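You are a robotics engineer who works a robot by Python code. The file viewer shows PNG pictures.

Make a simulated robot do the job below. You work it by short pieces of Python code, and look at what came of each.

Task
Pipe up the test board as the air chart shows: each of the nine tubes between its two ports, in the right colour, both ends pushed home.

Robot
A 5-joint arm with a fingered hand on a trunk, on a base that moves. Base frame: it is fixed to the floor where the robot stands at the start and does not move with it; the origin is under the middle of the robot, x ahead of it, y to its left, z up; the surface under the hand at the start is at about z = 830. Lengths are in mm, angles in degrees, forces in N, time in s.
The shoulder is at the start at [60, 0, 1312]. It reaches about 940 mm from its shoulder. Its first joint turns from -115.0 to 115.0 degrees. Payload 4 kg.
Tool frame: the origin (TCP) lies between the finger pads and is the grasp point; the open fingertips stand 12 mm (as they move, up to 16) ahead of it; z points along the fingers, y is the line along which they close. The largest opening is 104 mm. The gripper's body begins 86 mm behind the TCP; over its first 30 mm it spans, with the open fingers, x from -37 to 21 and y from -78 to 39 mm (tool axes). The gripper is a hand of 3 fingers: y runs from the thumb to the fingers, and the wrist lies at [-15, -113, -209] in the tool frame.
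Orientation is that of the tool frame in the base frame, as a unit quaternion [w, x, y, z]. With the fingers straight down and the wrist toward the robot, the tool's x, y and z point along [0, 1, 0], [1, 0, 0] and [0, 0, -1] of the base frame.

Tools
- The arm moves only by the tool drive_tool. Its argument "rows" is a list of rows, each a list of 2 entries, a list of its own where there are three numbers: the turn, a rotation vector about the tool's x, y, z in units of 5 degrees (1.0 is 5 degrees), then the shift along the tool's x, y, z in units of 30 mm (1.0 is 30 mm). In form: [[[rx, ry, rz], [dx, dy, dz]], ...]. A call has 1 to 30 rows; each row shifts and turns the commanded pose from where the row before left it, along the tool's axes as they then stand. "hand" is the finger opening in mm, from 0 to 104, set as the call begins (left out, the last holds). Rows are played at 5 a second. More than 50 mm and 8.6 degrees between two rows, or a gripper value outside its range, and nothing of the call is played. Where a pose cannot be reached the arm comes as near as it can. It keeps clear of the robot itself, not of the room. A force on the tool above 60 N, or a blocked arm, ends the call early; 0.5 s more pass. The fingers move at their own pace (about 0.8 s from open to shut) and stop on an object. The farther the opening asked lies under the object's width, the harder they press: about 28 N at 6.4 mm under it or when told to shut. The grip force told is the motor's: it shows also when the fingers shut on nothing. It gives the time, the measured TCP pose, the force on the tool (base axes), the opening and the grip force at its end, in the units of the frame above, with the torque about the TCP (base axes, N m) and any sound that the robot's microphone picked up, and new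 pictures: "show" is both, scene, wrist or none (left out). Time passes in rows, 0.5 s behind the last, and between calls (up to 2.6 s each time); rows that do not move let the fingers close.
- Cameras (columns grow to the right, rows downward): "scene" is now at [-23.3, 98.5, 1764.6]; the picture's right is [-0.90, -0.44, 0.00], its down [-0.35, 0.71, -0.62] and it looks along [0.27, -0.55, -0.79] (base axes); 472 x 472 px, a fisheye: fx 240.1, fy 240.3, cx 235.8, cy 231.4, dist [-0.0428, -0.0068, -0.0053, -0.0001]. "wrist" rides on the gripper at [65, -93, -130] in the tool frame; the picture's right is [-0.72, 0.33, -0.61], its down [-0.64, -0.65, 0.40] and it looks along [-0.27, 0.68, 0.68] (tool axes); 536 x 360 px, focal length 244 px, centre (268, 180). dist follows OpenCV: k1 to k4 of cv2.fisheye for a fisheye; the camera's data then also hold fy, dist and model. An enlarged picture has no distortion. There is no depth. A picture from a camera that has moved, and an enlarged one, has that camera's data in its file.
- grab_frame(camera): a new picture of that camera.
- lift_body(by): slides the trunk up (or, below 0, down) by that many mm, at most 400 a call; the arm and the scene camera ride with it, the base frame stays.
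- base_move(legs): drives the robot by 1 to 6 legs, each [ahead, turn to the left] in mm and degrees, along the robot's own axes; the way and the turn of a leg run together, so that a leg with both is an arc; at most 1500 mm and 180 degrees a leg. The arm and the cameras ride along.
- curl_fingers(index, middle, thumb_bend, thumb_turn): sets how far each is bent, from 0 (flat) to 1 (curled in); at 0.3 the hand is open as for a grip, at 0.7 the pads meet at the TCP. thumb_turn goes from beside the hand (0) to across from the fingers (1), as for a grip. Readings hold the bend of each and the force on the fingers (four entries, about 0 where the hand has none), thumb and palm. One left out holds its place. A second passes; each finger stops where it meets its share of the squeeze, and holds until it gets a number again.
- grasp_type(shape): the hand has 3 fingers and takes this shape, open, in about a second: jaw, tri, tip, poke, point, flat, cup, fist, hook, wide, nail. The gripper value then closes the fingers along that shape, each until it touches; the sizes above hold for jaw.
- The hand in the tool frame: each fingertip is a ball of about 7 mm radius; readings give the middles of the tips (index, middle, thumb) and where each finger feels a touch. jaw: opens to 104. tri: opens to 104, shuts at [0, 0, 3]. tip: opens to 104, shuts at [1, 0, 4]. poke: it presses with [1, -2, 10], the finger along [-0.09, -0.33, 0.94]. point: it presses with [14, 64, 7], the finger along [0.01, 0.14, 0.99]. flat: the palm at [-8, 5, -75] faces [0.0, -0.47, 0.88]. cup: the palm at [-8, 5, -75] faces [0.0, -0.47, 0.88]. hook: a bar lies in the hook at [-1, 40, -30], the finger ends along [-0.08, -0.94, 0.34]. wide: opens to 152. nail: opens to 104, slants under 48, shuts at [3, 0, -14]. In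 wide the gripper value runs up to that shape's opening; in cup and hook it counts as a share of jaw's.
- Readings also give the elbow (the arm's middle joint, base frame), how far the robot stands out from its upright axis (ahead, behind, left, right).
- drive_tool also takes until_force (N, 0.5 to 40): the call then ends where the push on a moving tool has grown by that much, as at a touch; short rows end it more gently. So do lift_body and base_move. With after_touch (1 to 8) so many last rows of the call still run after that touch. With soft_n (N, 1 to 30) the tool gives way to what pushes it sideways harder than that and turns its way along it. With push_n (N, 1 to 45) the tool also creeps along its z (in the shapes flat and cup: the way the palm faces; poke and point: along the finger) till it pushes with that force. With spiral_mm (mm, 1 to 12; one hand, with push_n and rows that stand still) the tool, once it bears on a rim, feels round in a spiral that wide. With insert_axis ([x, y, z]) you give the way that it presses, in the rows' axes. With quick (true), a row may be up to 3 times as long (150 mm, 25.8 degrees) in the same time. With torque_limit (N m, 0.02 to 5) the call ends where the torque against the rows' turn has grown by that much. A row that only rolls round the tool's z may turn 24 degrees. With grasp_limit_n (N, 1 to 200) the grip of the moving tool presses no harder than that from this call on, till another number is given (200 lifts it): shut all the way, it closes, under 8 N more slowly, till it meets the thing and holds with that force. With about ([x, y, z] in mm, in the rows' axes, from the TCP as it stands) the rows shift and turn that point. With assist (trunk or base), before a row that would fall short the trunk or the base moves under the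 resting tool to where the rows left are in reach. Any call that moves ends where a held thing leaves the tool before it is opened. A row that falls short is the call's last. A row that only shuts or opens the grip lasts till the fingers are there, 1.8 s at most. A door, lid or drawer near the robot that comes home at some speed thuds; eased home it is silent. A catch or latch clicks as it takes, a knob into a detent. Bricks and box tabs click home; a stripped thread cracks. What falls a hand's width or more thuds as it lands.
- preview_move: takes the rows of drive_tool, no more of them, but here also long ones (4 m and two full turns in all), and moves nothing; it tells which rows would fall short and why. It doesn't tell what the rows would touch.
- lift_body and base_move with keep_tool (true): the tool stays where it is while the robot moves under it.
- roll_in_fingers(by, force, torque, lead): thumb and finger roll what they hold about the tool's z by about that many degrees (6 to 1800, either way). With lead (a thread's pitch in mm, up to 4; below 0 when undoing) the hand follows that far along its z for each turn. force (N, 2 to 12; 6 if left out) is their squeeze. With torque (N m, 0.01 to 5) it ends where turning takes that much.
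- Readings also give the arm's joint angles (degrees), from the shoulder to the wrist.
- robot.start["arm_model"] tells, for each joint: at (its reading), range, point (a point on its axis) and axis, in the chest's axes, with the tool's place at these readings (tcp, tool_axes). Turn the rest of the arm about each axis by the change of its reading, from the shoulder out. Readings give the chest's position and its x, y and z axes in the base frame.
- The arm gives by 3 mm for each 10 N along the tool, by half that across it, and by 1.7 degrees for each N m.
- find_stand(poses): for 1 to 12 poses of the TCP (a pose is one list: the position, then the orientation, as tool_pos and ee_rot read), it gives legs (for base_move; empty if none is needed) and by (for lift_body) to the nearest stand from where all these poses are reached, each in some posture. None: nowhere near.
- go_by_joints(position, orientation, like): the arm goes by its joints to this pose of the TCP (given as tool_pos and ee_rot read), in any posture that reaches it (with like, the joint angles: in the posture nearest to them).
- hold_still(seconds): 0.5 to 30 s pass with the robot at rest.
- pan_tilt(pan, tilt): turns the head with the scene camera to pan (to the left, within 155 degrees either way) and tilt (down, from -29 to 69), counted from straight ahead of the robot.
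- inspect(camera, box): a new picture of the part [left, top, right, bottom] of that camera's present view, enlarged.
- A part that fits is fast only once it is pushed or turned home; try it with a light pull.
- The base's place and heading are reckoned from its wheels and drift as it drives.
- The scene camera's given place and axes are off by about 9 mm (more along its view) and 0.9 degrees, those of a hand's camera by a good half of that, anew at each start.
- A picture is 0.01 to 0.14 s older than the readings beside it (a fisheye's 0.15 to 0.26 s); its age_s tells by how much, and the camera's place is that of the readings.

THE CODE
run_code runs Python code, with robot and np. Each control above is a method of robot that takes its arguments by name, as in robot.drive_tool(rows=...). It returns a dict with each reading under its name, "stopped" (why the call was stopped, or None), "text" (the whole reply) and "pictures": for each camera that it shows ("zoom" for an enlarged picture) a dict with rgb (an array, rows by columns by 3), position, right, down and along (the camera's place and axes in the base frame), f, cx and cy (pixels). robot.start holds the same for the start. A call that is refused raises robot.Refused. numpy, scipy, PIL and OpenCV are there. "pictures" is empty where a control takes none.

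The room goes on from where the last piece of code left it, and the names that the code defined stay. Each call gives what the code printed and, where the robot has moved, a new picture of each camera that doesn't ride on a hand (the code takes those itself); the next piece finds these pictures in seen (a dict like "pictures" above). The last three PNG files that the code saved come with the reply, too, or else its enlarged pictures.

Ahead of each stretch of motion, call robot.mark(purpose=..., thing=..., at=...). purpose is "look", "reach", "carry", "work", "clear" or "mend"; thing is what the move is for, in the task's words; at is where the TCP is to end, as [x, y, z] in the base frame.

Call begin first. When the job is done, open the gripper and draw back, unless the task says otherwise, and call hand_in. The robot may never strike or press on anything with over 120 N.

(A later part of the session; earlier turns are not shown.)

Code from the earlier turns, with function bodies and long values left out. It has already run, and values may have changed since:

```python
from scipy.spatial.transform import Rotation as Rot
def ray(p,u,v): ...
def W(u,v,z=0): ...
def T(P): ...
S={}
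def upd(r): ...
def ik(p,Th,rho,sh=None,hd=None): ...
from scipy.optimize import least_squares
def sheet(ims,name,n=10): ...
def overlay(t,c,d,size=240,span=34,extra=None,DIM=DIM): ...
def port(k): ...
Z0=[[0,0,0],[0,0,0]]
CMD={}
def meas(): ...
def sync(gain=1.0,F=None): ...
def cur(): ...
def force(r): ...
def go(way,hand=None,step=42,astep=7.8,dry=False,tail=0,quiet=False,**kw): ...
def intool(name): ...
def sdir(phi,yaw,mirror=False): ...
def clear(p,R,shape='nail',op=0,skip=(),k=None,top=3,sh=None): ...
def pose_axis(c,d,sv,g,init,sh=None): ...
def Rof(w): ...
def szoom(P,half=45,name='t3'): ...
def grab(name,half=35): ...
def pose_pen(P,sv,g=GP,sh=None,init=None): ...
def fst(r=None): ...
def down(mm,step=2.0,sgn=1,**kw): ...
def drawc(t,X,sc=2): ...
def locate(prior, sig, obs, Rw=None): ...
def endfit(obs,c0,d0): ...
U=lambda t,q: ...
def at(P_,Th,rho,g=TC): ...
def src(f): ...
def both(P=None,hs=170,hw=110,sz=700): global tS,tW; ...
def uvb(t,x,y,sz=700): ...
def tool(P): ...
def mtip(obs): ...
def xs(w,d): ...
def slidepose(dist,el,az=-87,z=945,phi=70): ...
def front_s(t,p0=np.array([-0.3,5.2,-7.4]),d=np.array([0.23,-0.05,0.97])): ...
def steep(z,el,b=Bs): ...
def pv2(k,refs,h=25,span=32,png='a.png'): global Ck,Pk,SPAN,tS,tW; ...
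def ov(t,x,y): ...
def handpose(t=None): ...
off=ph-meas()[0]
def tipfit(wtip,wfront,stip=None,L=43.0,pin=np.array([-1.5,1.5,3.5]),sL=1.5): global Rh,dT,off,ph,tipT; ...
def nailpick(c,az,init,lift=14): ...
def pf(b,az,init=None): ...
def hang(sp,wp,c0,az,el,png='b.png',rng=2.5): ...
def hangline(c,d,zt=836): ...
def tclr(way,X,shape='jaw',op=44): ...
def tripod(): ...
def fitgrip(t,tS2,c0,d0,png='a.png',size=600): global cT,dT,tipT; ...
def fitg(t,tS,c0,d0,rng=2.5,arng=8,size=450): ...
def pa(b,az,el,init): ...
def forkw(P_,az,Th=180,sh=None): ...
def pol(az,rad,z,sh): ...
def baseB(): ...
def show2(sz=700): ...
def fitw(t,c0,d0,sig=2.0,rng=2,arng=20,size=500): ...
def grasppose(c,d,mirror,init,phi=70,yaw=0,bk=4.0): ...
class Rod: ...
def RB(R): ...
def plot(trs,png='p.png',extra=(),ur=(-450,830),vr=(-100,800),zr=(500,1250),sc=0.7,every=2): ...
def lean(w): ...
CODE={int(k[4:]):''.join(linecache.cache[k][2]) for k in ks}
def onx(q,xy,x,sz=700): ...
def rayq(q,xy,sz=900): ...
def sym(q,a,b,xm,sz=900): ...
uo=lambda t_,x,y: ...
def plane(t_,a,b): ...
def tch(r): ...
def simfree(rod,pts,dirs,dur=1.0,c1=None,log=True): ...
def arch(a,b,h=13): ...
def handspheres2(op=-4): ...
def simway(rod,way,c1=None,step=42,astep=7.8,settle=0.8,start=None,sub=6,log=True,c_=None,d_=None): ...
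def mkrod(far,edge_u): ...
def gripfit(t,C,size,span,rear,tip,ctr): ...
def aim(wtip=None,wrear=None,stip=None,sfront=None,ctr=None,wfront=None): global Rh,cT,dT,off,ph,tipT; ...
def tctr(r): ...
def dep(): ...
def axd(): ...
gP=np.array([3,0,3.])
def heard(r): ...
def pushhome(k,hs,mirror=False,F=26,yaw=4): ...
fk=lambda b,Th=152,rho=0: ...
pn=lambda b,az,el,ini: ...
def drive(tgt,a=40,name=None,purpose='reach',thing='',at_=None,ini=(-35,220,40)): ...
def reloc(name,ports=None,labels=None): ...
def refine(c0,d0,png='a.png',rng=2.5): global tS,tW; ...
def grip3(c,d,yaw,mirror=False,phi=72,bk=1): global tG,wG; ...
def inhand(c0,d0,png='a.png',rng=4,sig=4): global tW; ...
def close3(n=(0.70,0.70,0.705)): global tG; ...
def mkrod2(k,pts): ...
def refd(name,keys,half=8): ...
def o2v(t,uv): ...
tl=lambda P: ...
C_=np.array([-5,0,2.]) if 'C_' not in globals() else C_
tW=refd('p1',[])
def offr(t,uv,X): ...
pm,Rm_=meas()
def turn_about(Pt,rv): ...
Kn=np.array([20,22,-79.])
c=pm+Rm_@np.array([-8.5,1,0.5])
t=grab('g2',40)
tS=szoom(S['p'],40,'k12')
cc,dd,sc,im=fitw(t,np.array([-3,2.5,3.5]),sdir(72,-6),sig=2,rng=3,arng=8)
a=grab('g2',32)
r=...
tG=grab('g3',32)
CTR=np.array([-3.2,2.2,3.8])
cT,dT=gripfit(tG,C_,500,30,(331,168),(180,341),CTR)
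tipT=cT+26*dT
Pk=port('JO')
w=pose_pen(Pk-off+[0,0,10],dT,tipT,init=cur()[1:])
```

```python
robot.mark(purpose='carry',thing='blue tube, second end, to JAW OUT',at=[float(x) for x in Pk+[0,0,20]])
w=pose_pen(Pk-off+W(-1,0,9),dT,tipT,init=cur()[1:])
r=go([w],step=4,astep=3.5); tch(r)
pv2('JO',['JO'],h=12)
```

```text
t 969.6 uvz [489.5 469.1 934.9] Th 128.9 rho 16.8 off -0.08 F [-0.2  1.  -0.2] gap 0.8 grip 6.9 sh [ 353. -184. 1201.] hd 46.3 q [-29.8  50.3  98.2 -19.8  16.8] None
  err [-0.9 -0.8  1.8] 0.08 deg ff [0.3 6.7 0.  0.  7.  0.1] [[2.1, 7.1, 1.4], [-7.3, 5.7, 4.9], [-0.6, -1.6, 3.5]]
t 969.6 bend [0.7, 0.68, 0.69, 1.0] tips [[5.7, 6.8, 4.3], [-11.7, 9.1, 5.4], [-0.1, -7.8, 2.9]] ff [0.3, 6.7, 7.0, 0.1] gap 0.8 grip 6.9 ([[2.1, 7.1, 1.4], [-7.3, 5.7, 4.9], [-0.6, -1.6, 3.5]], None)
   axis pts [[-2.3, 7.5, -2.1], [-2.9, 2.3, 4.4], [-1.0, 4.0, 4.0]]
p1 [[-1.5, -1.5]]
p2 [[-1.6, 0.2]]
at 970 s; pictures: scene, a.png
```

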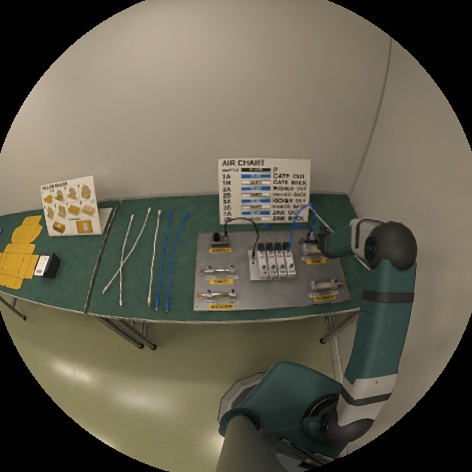

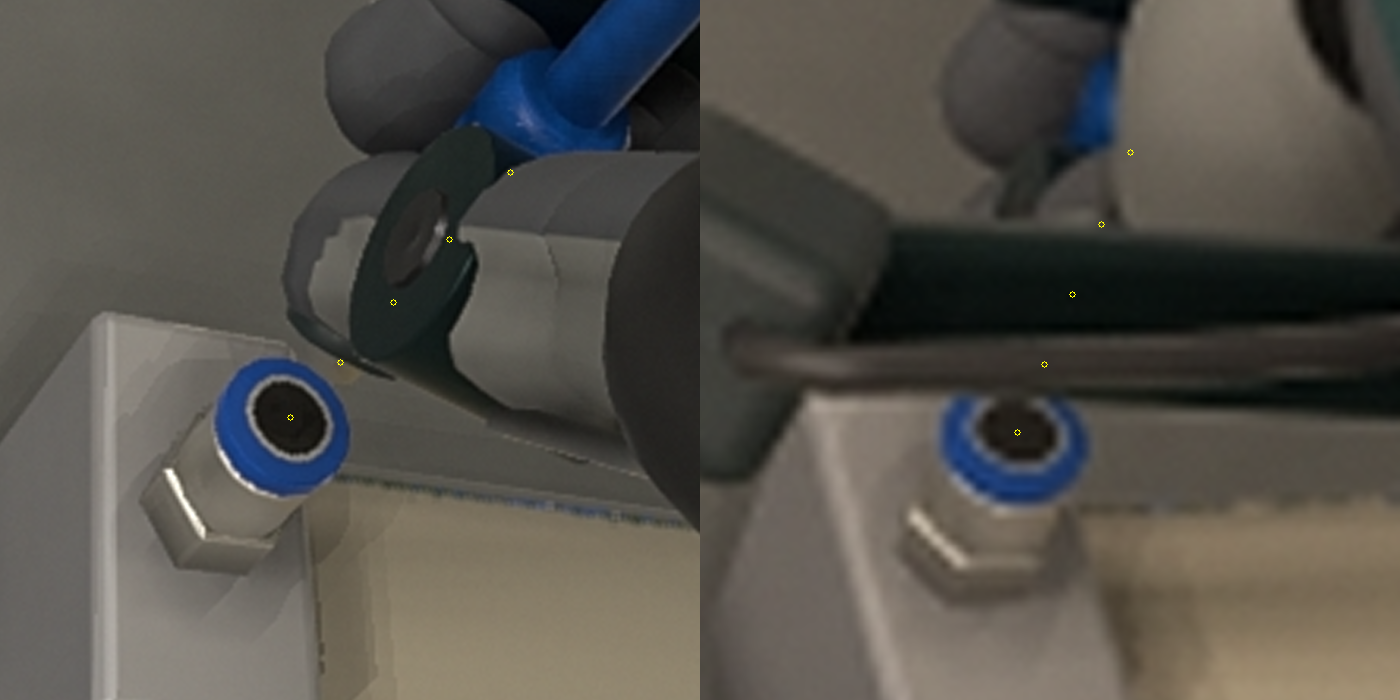

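```python
aim(wtip=(340,356),wrear=(563,112))
w=pose_pen(Pk-off+W(0,0,3),dT,tipT,init=cur()[1:]); print(T(w[0]-meas()[0]).round(1),w[1:])
```

```text
cT [-3.1  2.3  3.4] dT [-0.23 -0.18  0.96] tip-port [-0.6 -0.2 11.2] lean [ 0.02  0.03 -1.  ] off [ 1.6  0.7 -0.7] cost 0.0
[ 1.1  1.1 -8.1] (np.float64(130.71027071221718), np.float64(17.58325658150515))
at 970 s; pictures: b.png
```

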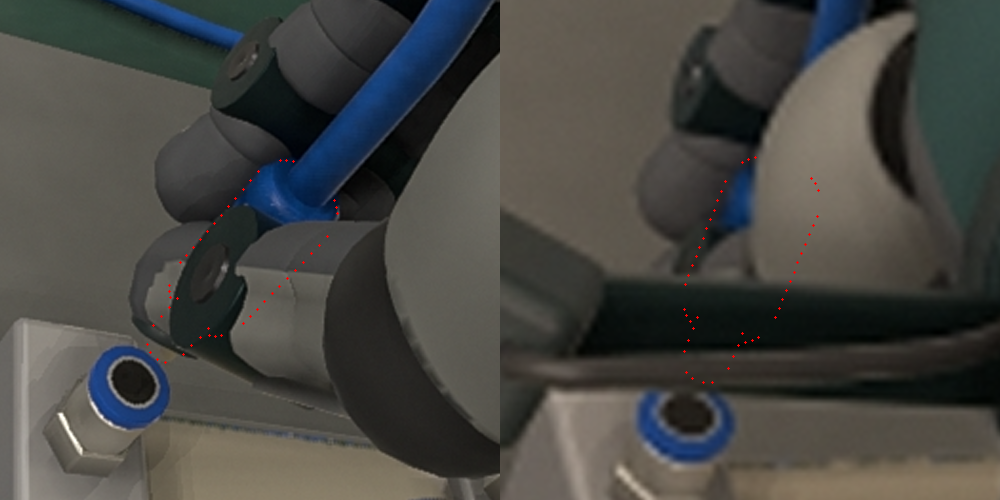

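```python
w=pose_pen(Pk-off+W(-0.3,0,2.5),dT,tipT,init=cur()[1:])
r=go([w],step=3,astep=2); tch(r)
pv2('JO',['JO'],h=8,span=24)
```

```text
t 970.8 uvz [489.5 471.8 927.5] Th 130.7 rho 17.5 off -0.17 F [-0.2  0.1  0.2] gap 0.8 grip 7.5 sh [ 353. -184. 1201.] hd 46.3 q [-29.7  51.4  96.4 -17.   17.4] None
  err [-0.4  0.5  0.6] 0.18 deg ff [0.5 6.4 0.  0.  7.6 0. ] [[1.8, 7.0, 1.6], [-7.7, 5.5, 5.9], [-0.4, -1.9, 2.6]]
t 970.8 bend [0.7, 0.68, 0.69, 1.0] tips [[5.7, 6.8, 4.3], [-11.7, 9.1, 5.4], [-0.1, -7.8, 2.9]] ff [0.5, 6.4, 7.6, 0.0] gap 0.8 grip 7.5 ([[1.8, 7.0, 1.6], [-7.7, 5.5, 5.9], [-0.4, -1.9, 2.6]], None)
   axis pts [[-2.8, 7.2, -1.6], [-3.6, 1.8, 6.4], [-0.7, 3.7, 2.3]]
p1 []
p2 [[-1.7, 0.2]]
at 971 s; pictures: scene, a.png
```

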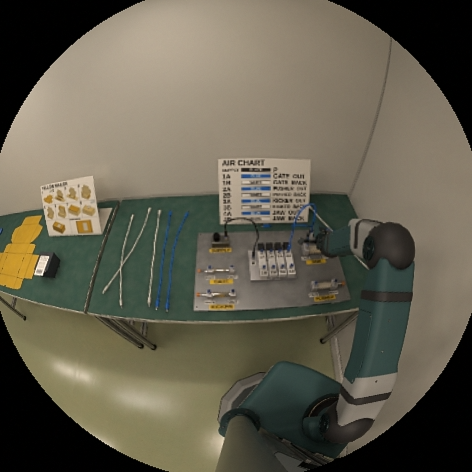

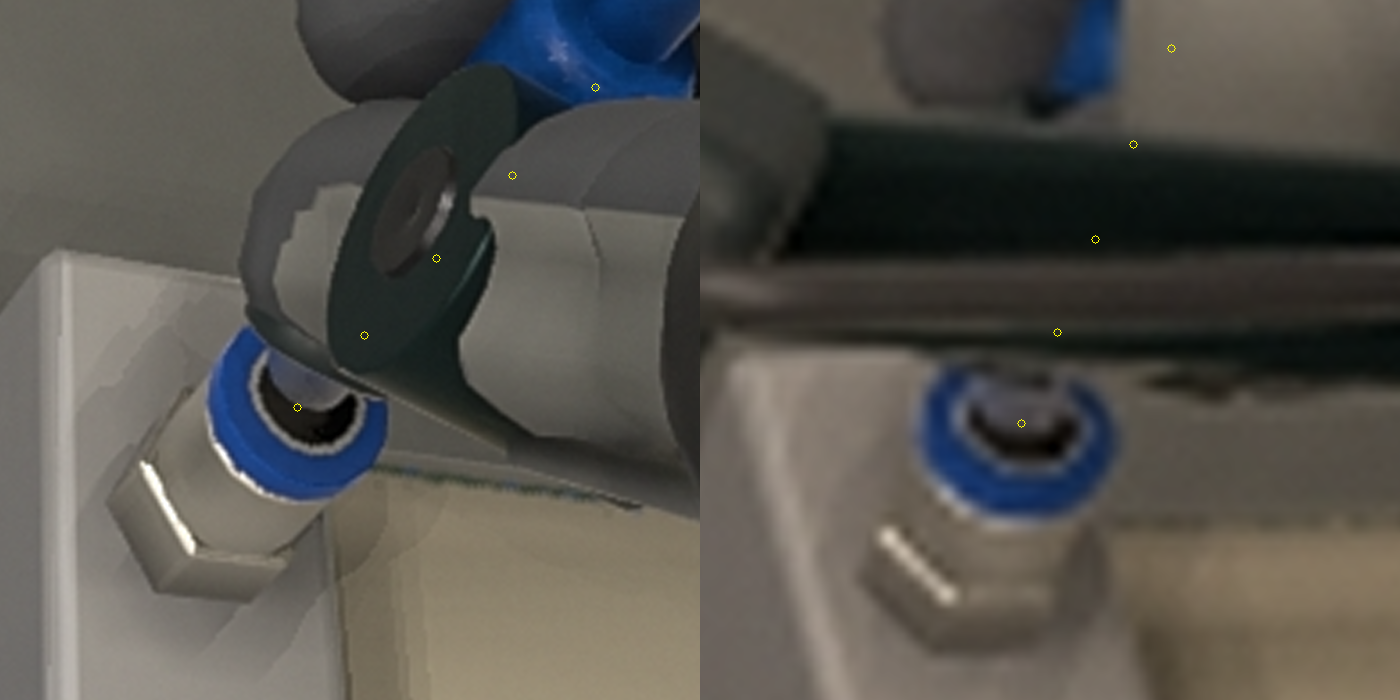

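```python
robot.mark(purpose='work',thing='blue tube into JAW OUT',at=[float(x) for x in Pk+[0,0,18]])
p1,th,rh=cur(); r=go([(p1+W(0.7,-0.2,-0.5),th,rh)],quiet=True,tail=0); z0=S['p'][2]
r=down(12,2,until_force=4); tch(r); print('dz',S['p'][2]-z0,T(force(r)).round(1),r['stopped'])
pv2('JO',[],h=14,span=28)
```

```text
t 972.5 bend [0.7, 0.7, 0.7, 1.0] tips [[5.7, 6.4, 4.1], [-12.3, 7.8, 4.2], [-2.4, -10.7, 4.5]] ff [1.2, 5.8, 6.7, 0.1] gap 5.6 grip 6.9 ([[1.2, 3.8, 2.1], [-7.6, 3.7, 4.0], [-4.2, -6.1, 5.3]], "stopped in row 4: the force on the tool changed by as much as was asked; the commanded pose now lies on the row's line, as far along as the tool got")
   axis pts [[-3.3, 1.2, 0.1], [-3.4, 0.0, 3.8], [-6.2, -1.0, 6.2]]
dz -3.2000000000000455 [-0.4 -0.3  0.5] stopped in row 4: the force on the tool changed by as much as was asked; the commanded pose now lies on the row's line, as far along as the tool got
p1 []
p2 []
at 973 s; pictures: scene, a.png
```

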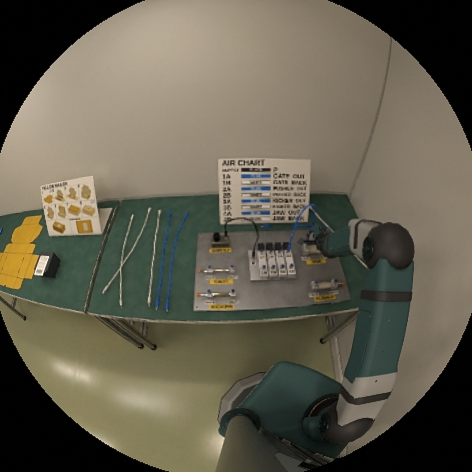

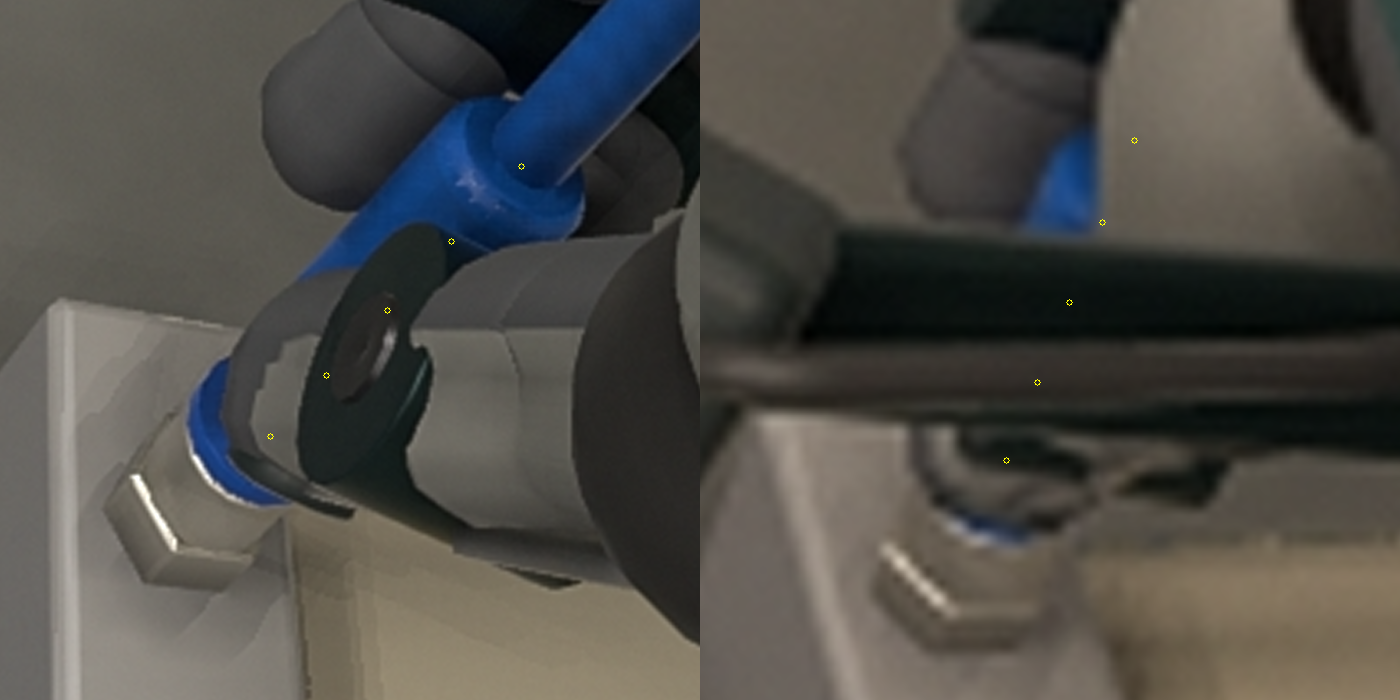

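```python
print(tctr(r).round(1)); print(r['text'][:900])
ph,Rh=handpose(); q=intool('p1')
print('port tool',((Pk-ph)@Rh).round(1),'vertical',(Rh.T@[0,0,-1]).round(2))
cc,dd,sc,im=fitw(grab('g2',40),np.array([-3.5,0,1]),dT,sig=1.5,rng=2,arng=6); print(cc.round(1),dd.round(2),sc,'tip-port',T(ph+Rh@(cc+26*dd)-Pk).round(1))
for F_ in S['fingertips']: v=F_-cc; print(round(v@dd,1),np.linalg.norm(v-dd*(v@dd)).round(1))
sheet([im],'a.png',1)
```

```text
[-3.  -0.3  3.8]
clock: 972.5
tool_pos: [227.5, -641.1, 923.9]
ee_rot: [0.05, 0.933, 0.329, 0.139]
wrist_force: [-0.1, 0.5, 0.5]
ft_torque: [0.06, -0.01, -0.01]
finger_gap: 5.6
grip_force: 6.9
shape: fingers
bend: [0.7, 0.7, 0.7, 1.0]
finger forces: [1.2, 5.8, 0.0, 0.0, 6.7, 0.1]
fingertips: [[5.7, 6.4, 4.1], [-12.3, 7.8, 4.2], [-2.4, -10.7, 4.5]]
touch: [[1.2, 3.8, 2.1], [-7.6, 3.7, 4.0], [-4.2, -6.1, 5.3]]
joint angles: [-29.7, 51.7, 0.0, 96.4, 0.0, -17.3, 17.4]
elbow: [-85.8, -424.1, 1382.0]
joints allow a turn about the tool's z of: [0.0, 0.0]
trunk travel left (down, up): [-714.0, 276.0]
robot x, y, heading: [-333.2, -190.5, -68.0]
stands out: [676.0, 286.0, 372.0, 326.0]
chest position: [-335.3, -190.6, 1200.7]
chest axes: [[0.3741, -0.9274, -0.0001], [0.9274, 0.3741, -0.0002], [0.0003, 0.0, 1.0]]
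head pan, tilt: [37.9, 50.0]
stopped in row 4: the force on the tool changed by as much as was asked; 
port tool [-10.3  -3.1  29.1] vertical [-0.23 -0.18  0.96]
[-2.8  3.5 -0.5] [-0.34  0.25  0.91] 0.8854002676055834 tip-port [8.  9.1 7.8]
2.0 9.9
8.6 7.5
0.9 15.0
at 973 s; pictures: a.png
```

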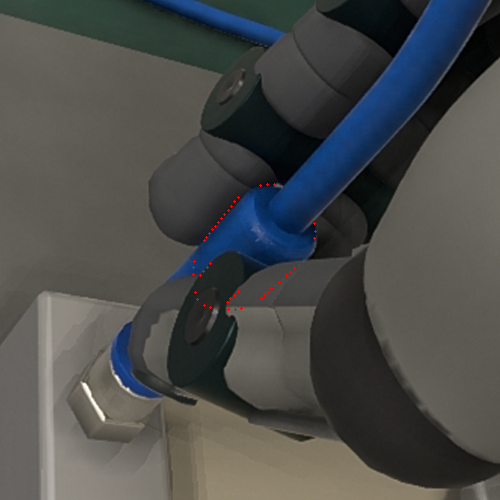

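```python
CTR=tctr(r); rr=ray(q,*ov(tW,524,166)); o=q['position']
e1=ray(q,*ov(tW,452,115)); e2=ray(q,*ov(tW,305,273)); n=np.cross(e1,e2); n/=np.linalg.norm(n)
if (CTR-o)@n<0: n=-n
def cd(x): d=np.r_[x[3:5],1]; return x[:3],d/np.linalg.norm(d)
def f(x):
    c,d=cd(x); v=CTR-c; w_=c-12.7*d-o
    return np.r_[(v-d*(v@d))/0.7,(w_-rr*(w_@rr))/0.4,((c-10*d-o)@n-6)/0.3,((c+10*d-o)@n-6)/0.3,(d-dT)/0.3]
s=least_squares(f,np.r_[cT,dT[:2]]); c,d=cd(s.x); print(c.round(1),d.round(2),'tip-port',T(ph+Rh@(c+26*d)-Pk).round(1),'lean',T(Rh@d).round(2),s.cost)
sheet([overlay(tW,ph+Rh@c,Rh@d,700,30)],'a.png',1)
```

```text
[-2.6  0.2  0.5] [-0.21 -0.17  0.96] tip-port [-2.1 -0.9  3.7] lean [-0.01  0.02 -1.  ] 0.16258903429214666
at 973 s; pictures: a.png
```

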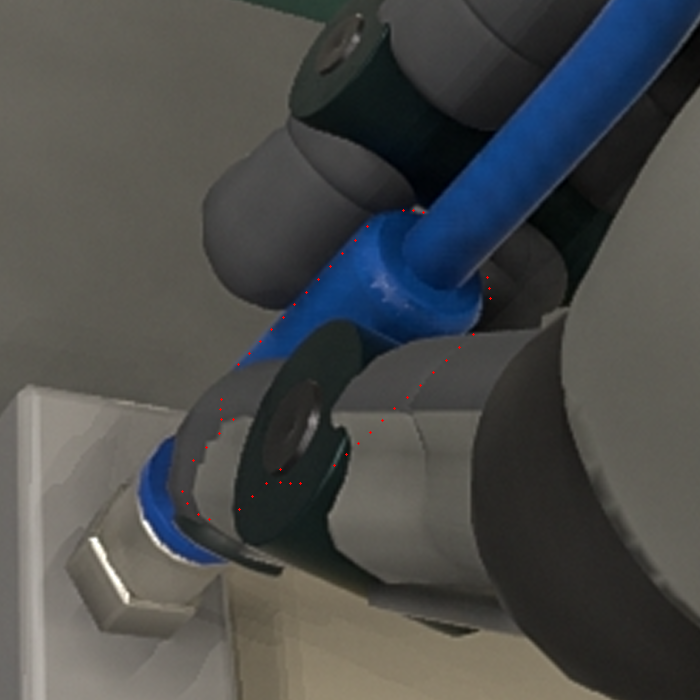

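```python
z0=S['p'][2]; r0=upd(robot.hold_still(seconds=0.5)); F0=np.array(r0['wrist_force']); print(T(F0).round(1),r0['ft_torque']); tch(r0)
r=down(6,1,until_force=3,tail=0); tch(r); print('dz',S['p'][2]-z0,T(force(r)).round(1),r['stopped'])
pv2('JO',[],h=14,span=28)
```

```text
[-0.2 -1.  -0.1] [0.05, 0.02, 0.01]
t 973.1 bend [0.68, 0.69, 0.7, 1.0] tips [[6.9, 7.8, 5.0], [-12.3, 7.8, 4.2], [-1.2, -9.5, 3.6]] ff [1.3, 5.9, 8.8, 0.1] gap 3.9 grip 8.3 ([[2.0, 4.5, 2.0], [-8.0, 4.7, 3.8], [-2.8, -5.2, 5.4]], None)
   axis pts [[-2.1, 1.7, -0.5], [-3.5, 1.4, 3.4], [-4.6, -0.3, 7.4]]
t 975.0 bend [0.68, 0.69, 0.7, 1.0] tips [[5.9, 7.0, 5.8], [-11.6, 8.5, 3.7], [-1.3, -8.6, 2.6]] ff [2.2, 6.9, 10.0, 0.0] gap 2.5 grip 9.5 ([[2.9, 6.9, -3.3], [-8.0, 5.2, 5.0], [-2.0, -4.1, 3.7]], "stopped in row 5: the force on the tool changed by as much as was asked; the commanded pose now lies on the row's line, as far along as the tool got")
   axis pts [[1.1, 6.8, -8.6], [-4.0, 1.5, 6.4], [-2.8, 1.3, 5.0]]
dz -2.1000000000000227 [ 0.2 -1.2  0.4] stopped in row 5: the force on the tool changed by as much as was asked; the commanded pose now lies on the row's line, as far along as the tool got
p1 []
p2 []
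at 975 s; pictures: scene, a.png
```

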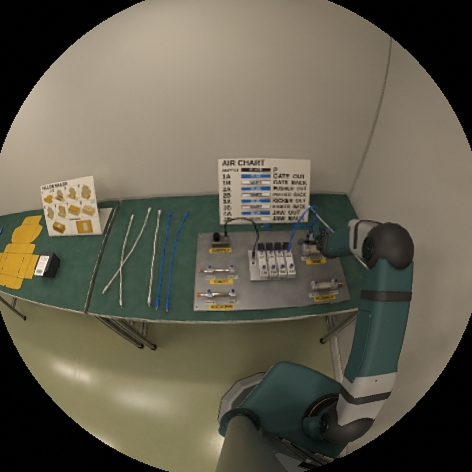

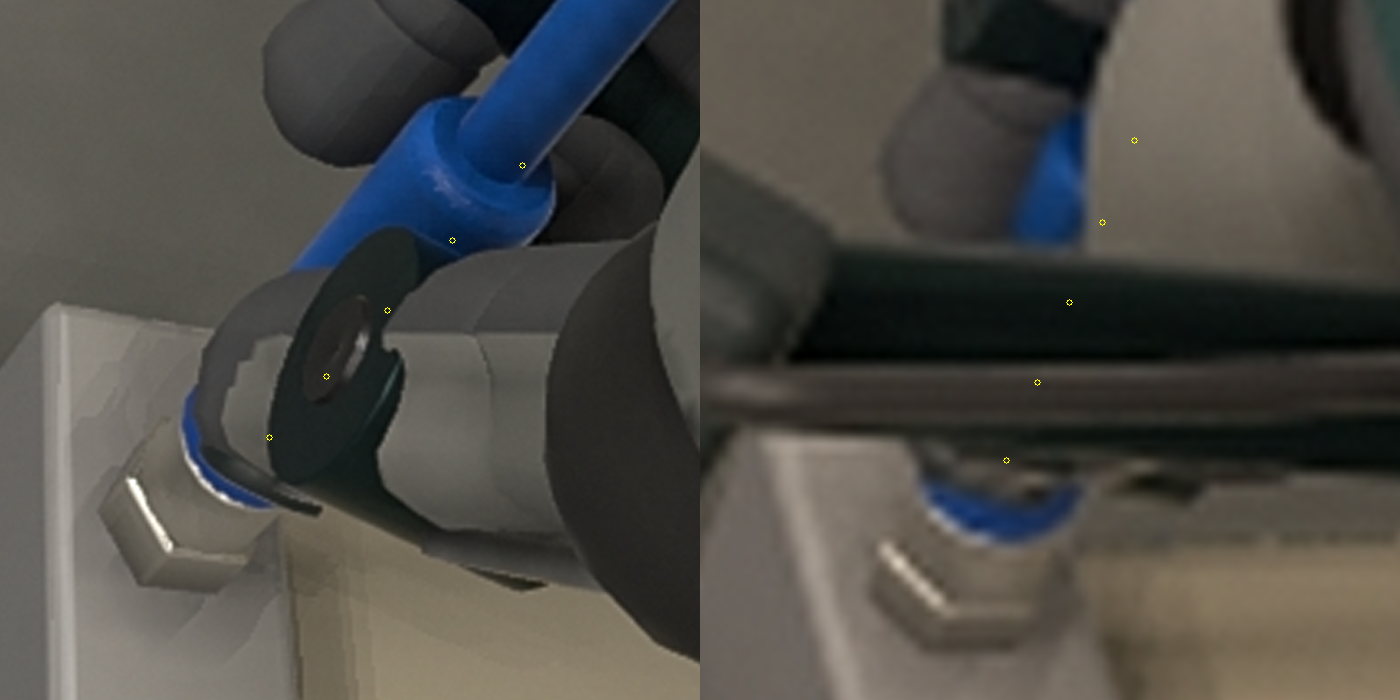

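```python
r=upd(robot.hold_still(seconds=1.0)); tch(r); print(T(np.array(r['wrist_force'])).round(1),r['ft_torque'])
pv2('JO',[],h=14,span=28)
print([k for k in CODE.keys()][-12:])
```

```text
t 976.5 bend [0.71, 0.7, 0.67, 1.0] tips [[4.5, 2.7, 3.1], [-12.2, 7.3, 3.9], [-1.8, -10.5, 1.8]] ff [2.6, 6.0, 8.1, 0.0] gap 0.5 grip 8.4 ([[2.1, 3.4, 0.5], [-8.7, 4.7, 3.1], [-2.8, -5.4, 2.9]], None)
   axis pts [[-1.6, 4.5, -3.5], [-4.3, 1.4, 2.1], [-3.9, -0.0, 4.1]]
[ 0.2 -0.7  0.1] [0.02, -0.01, -0.02]
p1 []
p2 []
[306, 307, 308, 309, 310, 311, 312, 313, 314, 315, 316, 317]
at 977 s; pictures: scene, a.png
```

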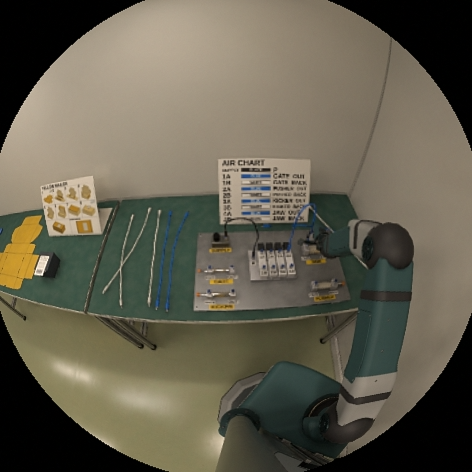

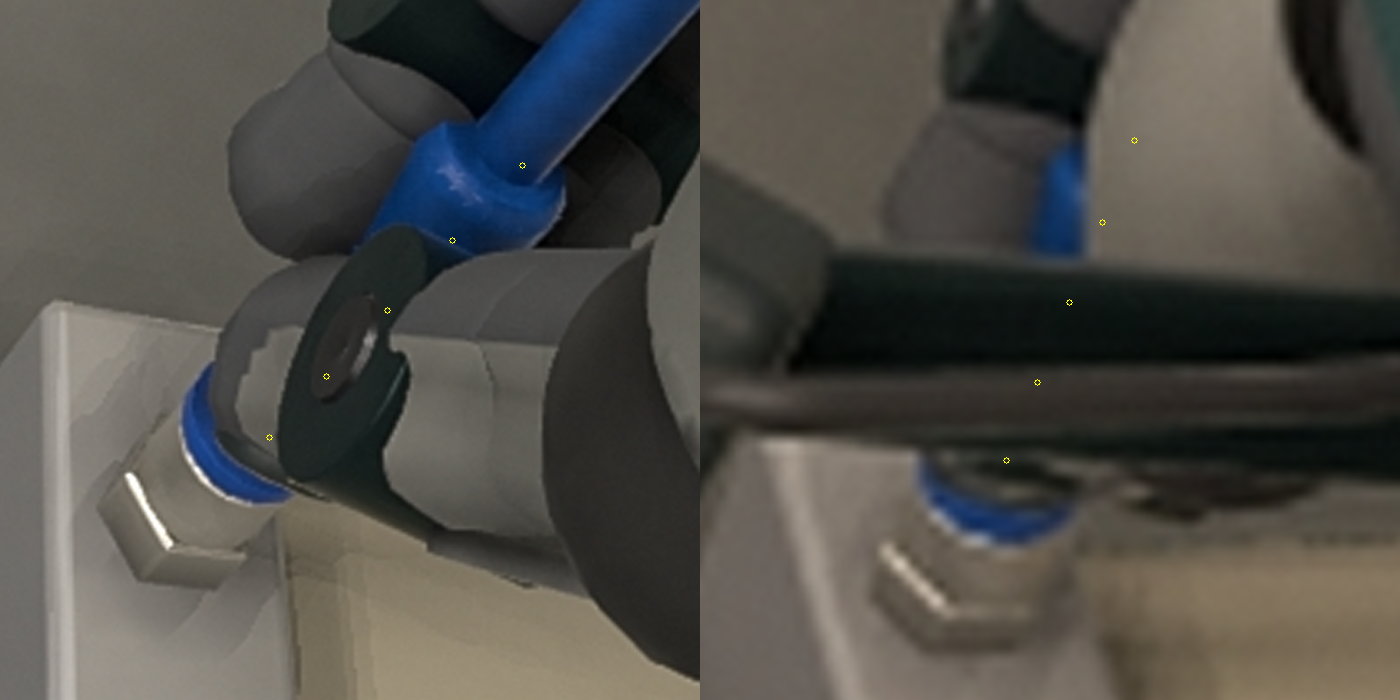

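```python
z0=S['p'][2]
r=upd(robot.drive_tool(rows=[Z0]*5,push_n=9,insert_axis=axd(),spiral_mm=2.5)); F=force(r); sync(1,F if np.linalg.norm(F)>2.5 else None); tch(r); print('dz',S['p'][2]-z0,T(F).round(1),r['stopped']); print(r['text'][-500:])
pv2('JO',[],h=14,span=28)
```

```text
t 981.9 bend [0.7, 0.68, 0.69, 1.0] tips [[6.5, 7.6, 4.7], [-12.7, 8.6, 5.3], [0.2, -7.3, 3.0]] ff [3.1, 8.2, 10.1, 0.0] gap 0.8 grip 10.2 ([[2.6, 6.1, 1.9], [-8.9, 5.5, 4.1], [-2.1, -2.5, 2.5]], 'stopped in row 5: it sank and bears again, or is held from two sides; the commanded pose is now the measured one')
   axis pts [[-1.7, 4.4, -1.2], [-4.7, 2.1, 2.8], [-4.5, 2.5, 2.0]]
dz -5.899999999999977 [-0.3 -2.2  5.8] stopped in row 5: it sank and bears again, or is held from two sides; the commanded pose is now the measured one
w a turn about the tool's z of: [0.0, 0.0]
the tool went since the first touch: [-1.2, 1.1, -5.1]
trunk travel left (down, up): [-714.0, 276.0]
robot x, y, heading: [-333.2, -190.5, -68.0]
stands out: [674.0, 286.0, 371.0, 326.0]
chest position: [-335.8, -190.2, 1200.6]
chest axes: [[0.374, -0.9274, 0.0004], [0.9274, 0.374, 0.0001], [-0.0002, 0.0003, 1.0]]
head pan, tilt: [37.9, 50.0]
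stopped in row 5: it sank and bears again, or is held from two sides; the commanded pose is now the measured one
p1 []
p2 []
at 982 s; pictures: scene, a.png
```

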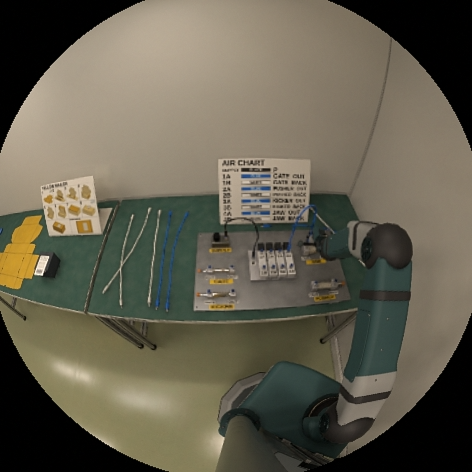

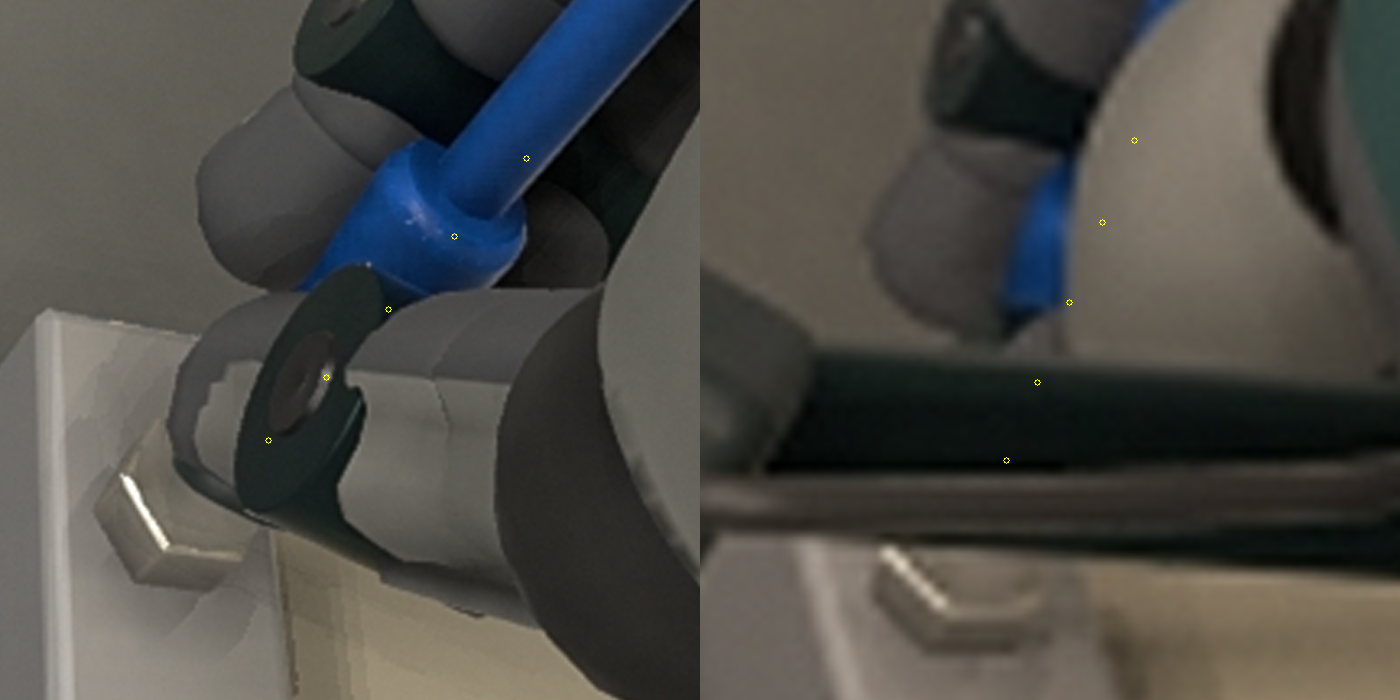

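```python
z0=S['p'][2]
dl=CMD['R'].T@W(0.3,-1.0,0)/30/3
r=upd(robot.drive_tool(rows=[[[0,0,0],[float(x) for x in dl]]]*3+[Z0]*2,push_n=11,insert_axis=axd())); F=force(r); sync(1,F if np.linalg.norm(F)>2.5 else None); tch(r); print('dz',S['p'][2]-z0,T(F).round(1),r['stopped'],heard(r))
pv2('JO',[],h=14,span=28)
```

```text
t 983.0 bend [0.7, 0.68, 0.69, 1.0] tips [[6.5, 7.6, 4.7], [-12.7, 8.6, 5.3], [0.0, -8.3, 2.1]] ff [3.8, 7.4, 11.7, 0.1] gap 0.7 grip 11.8 ([[2.7, 5.7, 0.6], [-7.2, 4.7, 5.6], [-1.1, -4.1, 2.8]], None)
   axis pts [[-0.9, 3.9, -3.3], [-2.6, 1.5, 5.8], [-2.5, 1.2, 3.7]]
dz -0.5 [-2.1 -1.8 10.5] None []
p1 []
p2 []
at 983 s; pictures: scene, a.png
```

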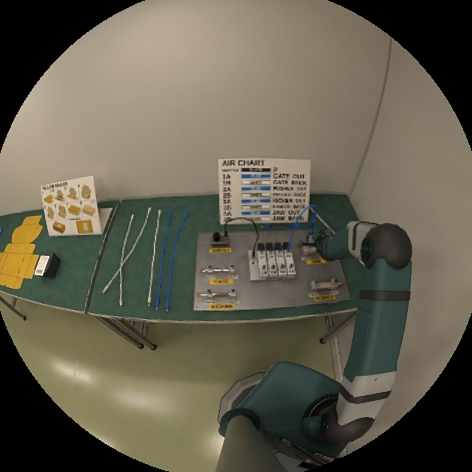

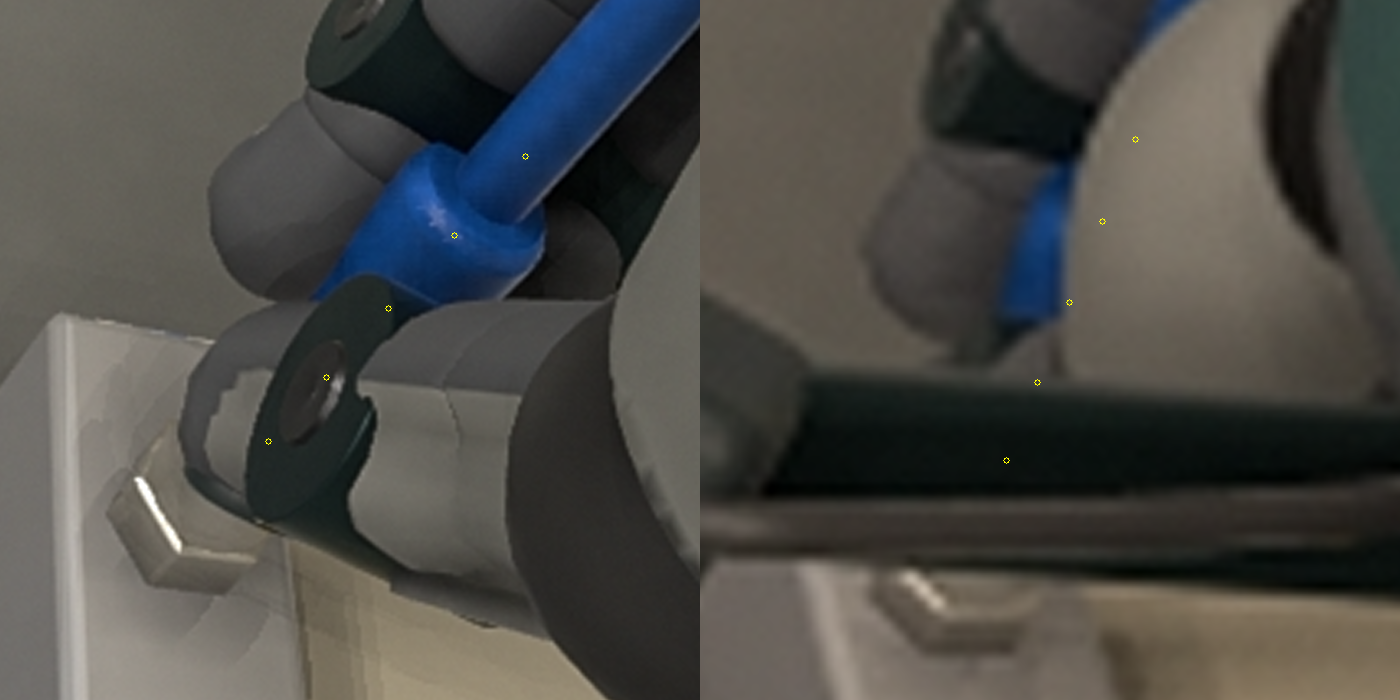

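```python
z0=S['p'][2]; p0_=S['p'].copy()
dl=CMD['R'].T@W(-1.2,-1.0,0)/30/3
r=upd(robot.drive_tool(rows=[[[0,0,0],[float(x) for x in dl]]]*3+[Z0]*3,push_n=11,insert_axis=axd())); F=force(r); sync(1,F if np.linalg.norm(F)>2.5 else None); tch(r); print('d',T(S['p']-p0_).round(1),T(F).round(1),r['stopped'],heard(r))
pv2('JO',[],h=14,span=28); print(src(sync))
```

```text
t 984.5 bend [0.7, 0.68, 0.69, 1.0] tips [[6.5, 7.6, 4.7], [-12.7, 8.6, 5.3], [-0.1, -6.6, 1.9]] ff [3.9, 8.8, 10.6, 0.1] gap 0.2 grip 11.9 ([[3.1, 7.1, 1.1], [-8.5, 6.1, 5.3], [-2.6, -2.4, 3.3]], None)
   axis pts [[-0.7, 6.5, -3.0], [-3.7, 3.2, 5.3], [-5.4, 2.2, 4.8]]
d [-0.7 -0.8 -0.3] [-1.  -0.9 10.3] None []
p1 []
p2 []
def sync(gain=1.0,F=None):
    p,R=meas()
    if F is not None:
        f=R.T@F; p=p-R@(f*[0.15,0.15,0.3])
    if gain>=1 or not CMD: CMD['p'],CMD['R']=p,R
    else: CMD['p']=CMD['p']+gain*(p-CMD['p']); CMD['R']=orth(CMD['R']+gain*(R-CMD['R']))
at 984 s; pictures: scene, a.png
```

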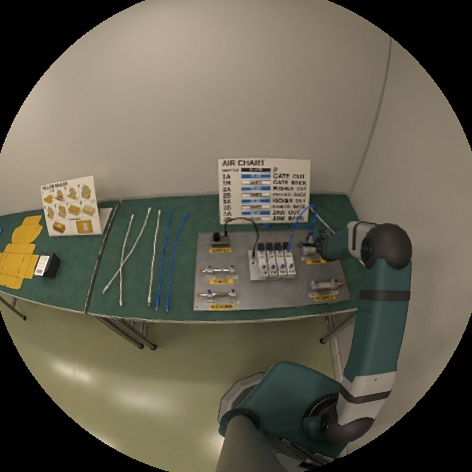

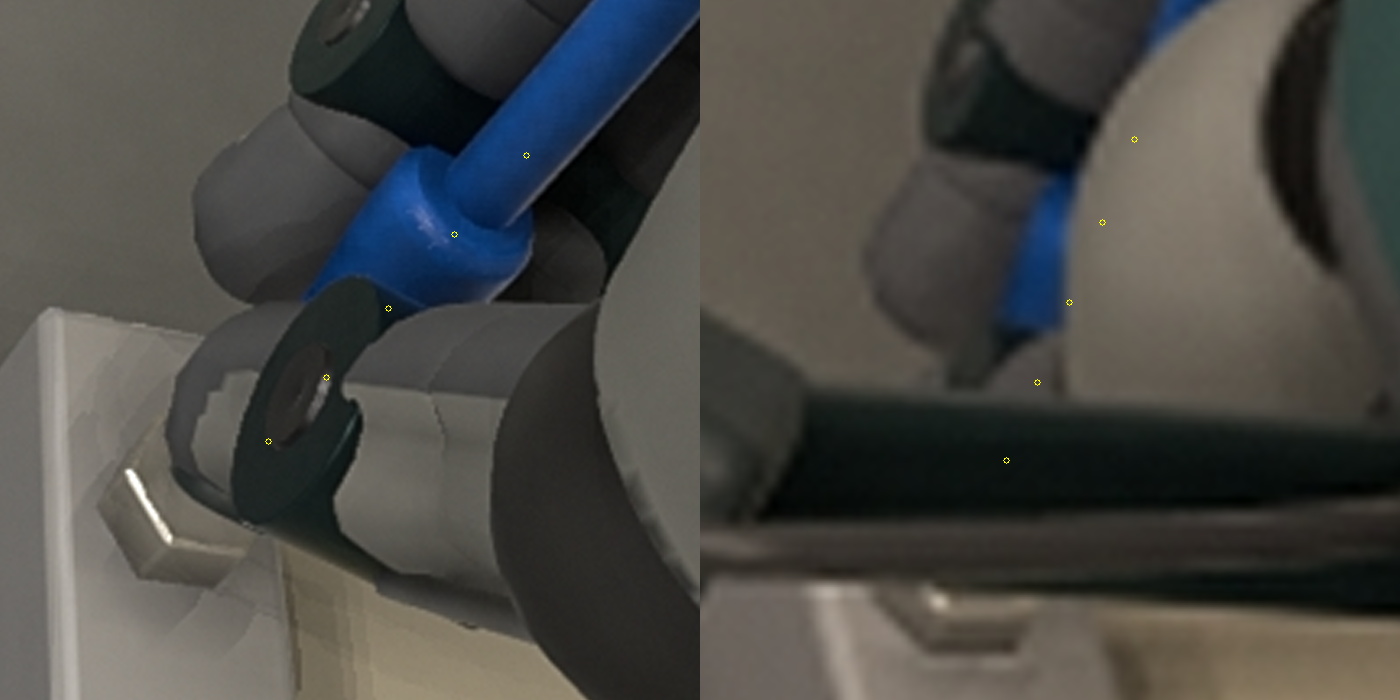

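```python
z0=S['p'][2]; p0_=S['p'].copy()
r=upd(robot.drive_tool(rows=[Z0]*4,push_n=20,insert_axis=axd())); F=force(r); sync(1,F if np.linalg.norm(F)>2.5 else None); tch(r); print('d',T(S['p']-p0_).round(1),T(F).round(1),r['stopped'],heard(r))
pv2('JO',[],h=14,span=28)
```

```text
t 985.6 bend [0.7, 0.68, 0.69, 1.0] tips [[6.5, 7.6, 4.7], [-12.7, 8.6, 5.3], [1.7, -7.1, 2.8]] ff [4.7, 12.0, 12.9, 0.0] gap 0.1 grip 15.2 ([[2.8, 6.7, 0.9], [-7.8, 5.3, 6.2], [-1.0, -1.9, 2.6]], None)
   axis pts [[-1.1, 5.8, -3.1], [-3.2, 2.2, 7.0], [-3.6, 3.1, 2.4]]
d [-0.4  0.1 -6.7] [-1.4 -2.2 13.8] None []
p1 []
p2 []
at 986 s; pictures: scene, a.png
```

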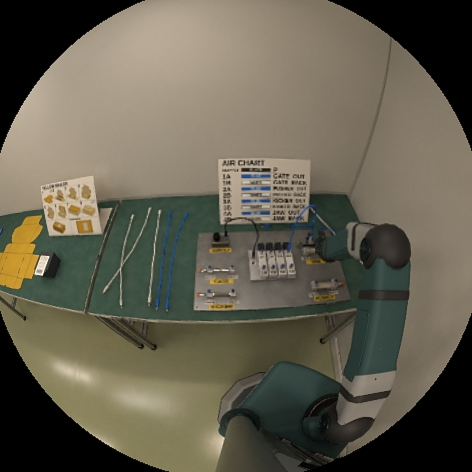

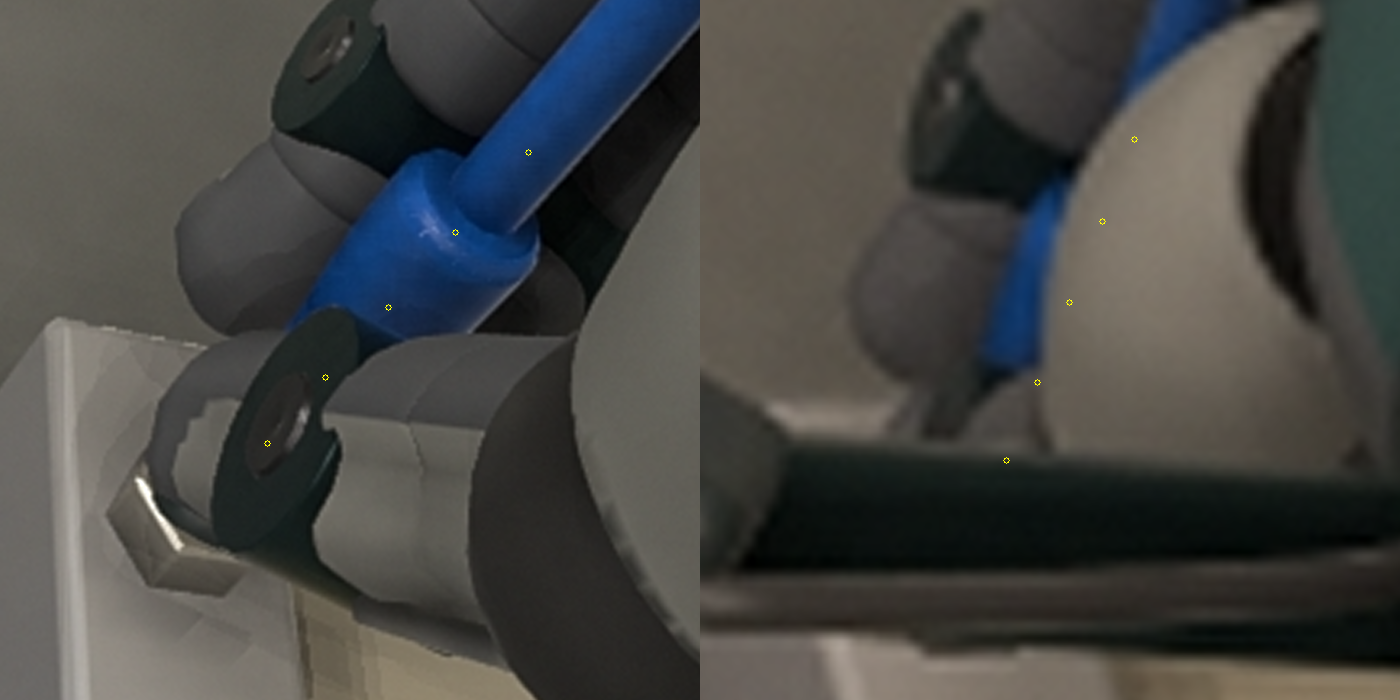

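```python
pm,Rm_=meas(); ax=pm+Rm_@np.array([-3.2,2.4,4.]); print('axis - (Pk-off)',T(ax-(Pk-off)).round(1), gP)
off[:2]=(Pk-ax)[:2]+W(0.2,0.3,0)[:2]; print(T(off).round(1))
r=upd(robot.drive_tool(rows=[[[0,0,0],[float(x) for x in CMD['R'].T@np.array([0,0,2.0])/30]]]*2)); sync(1,np.array(r['wrist_force'])); print(T(np.array(r['wrist_force'])).round(1))
r=pushhome('JO',32,yaw=-2)
pv2('JO',[],h=14,span=28)
```

```text
axis - (Pk-off) [-0.7 -3.5 10.1] [3. 0. 3.]
[ 2.6  4.6 -0.7]
[ 1.3 -1.6 11.2]
[138.  27.] [('middle-jaw', 50.2), ('thumb-4A', 61.4), ('thumb-4At', 62.4)]
t 990.0 bend [0.68, 0.74, 0.7, 1.0] tips [[6.8, 3.5, 5.2], [-10.0, -7.2, -0.8], [0.7, -8.1, 3.8]] ff [0.1, 0.0, 0.0, 0.1] gap 0.0 grip 27.9 ('', None)
t 992.2 bend [0.68, 0.72, 0.7, 1.0] tips [[7.1, 4.3, 4.0], [-11.0, -1.8, 2.1], [0.9, -8.5, 4.3]] ff [7.3, 0.0, 6.2, 0.0] gap 0.0 grip 5.6 ([[4.4, 3.8, 9.0], None, [0.6, -5.1, 6.2]], None)
dz -6.3 F [ 2.6 -3.1 27.2] ['heard: snap'] None
p1 []
p2 []
at 992 s; pictures: scene, a.png
```

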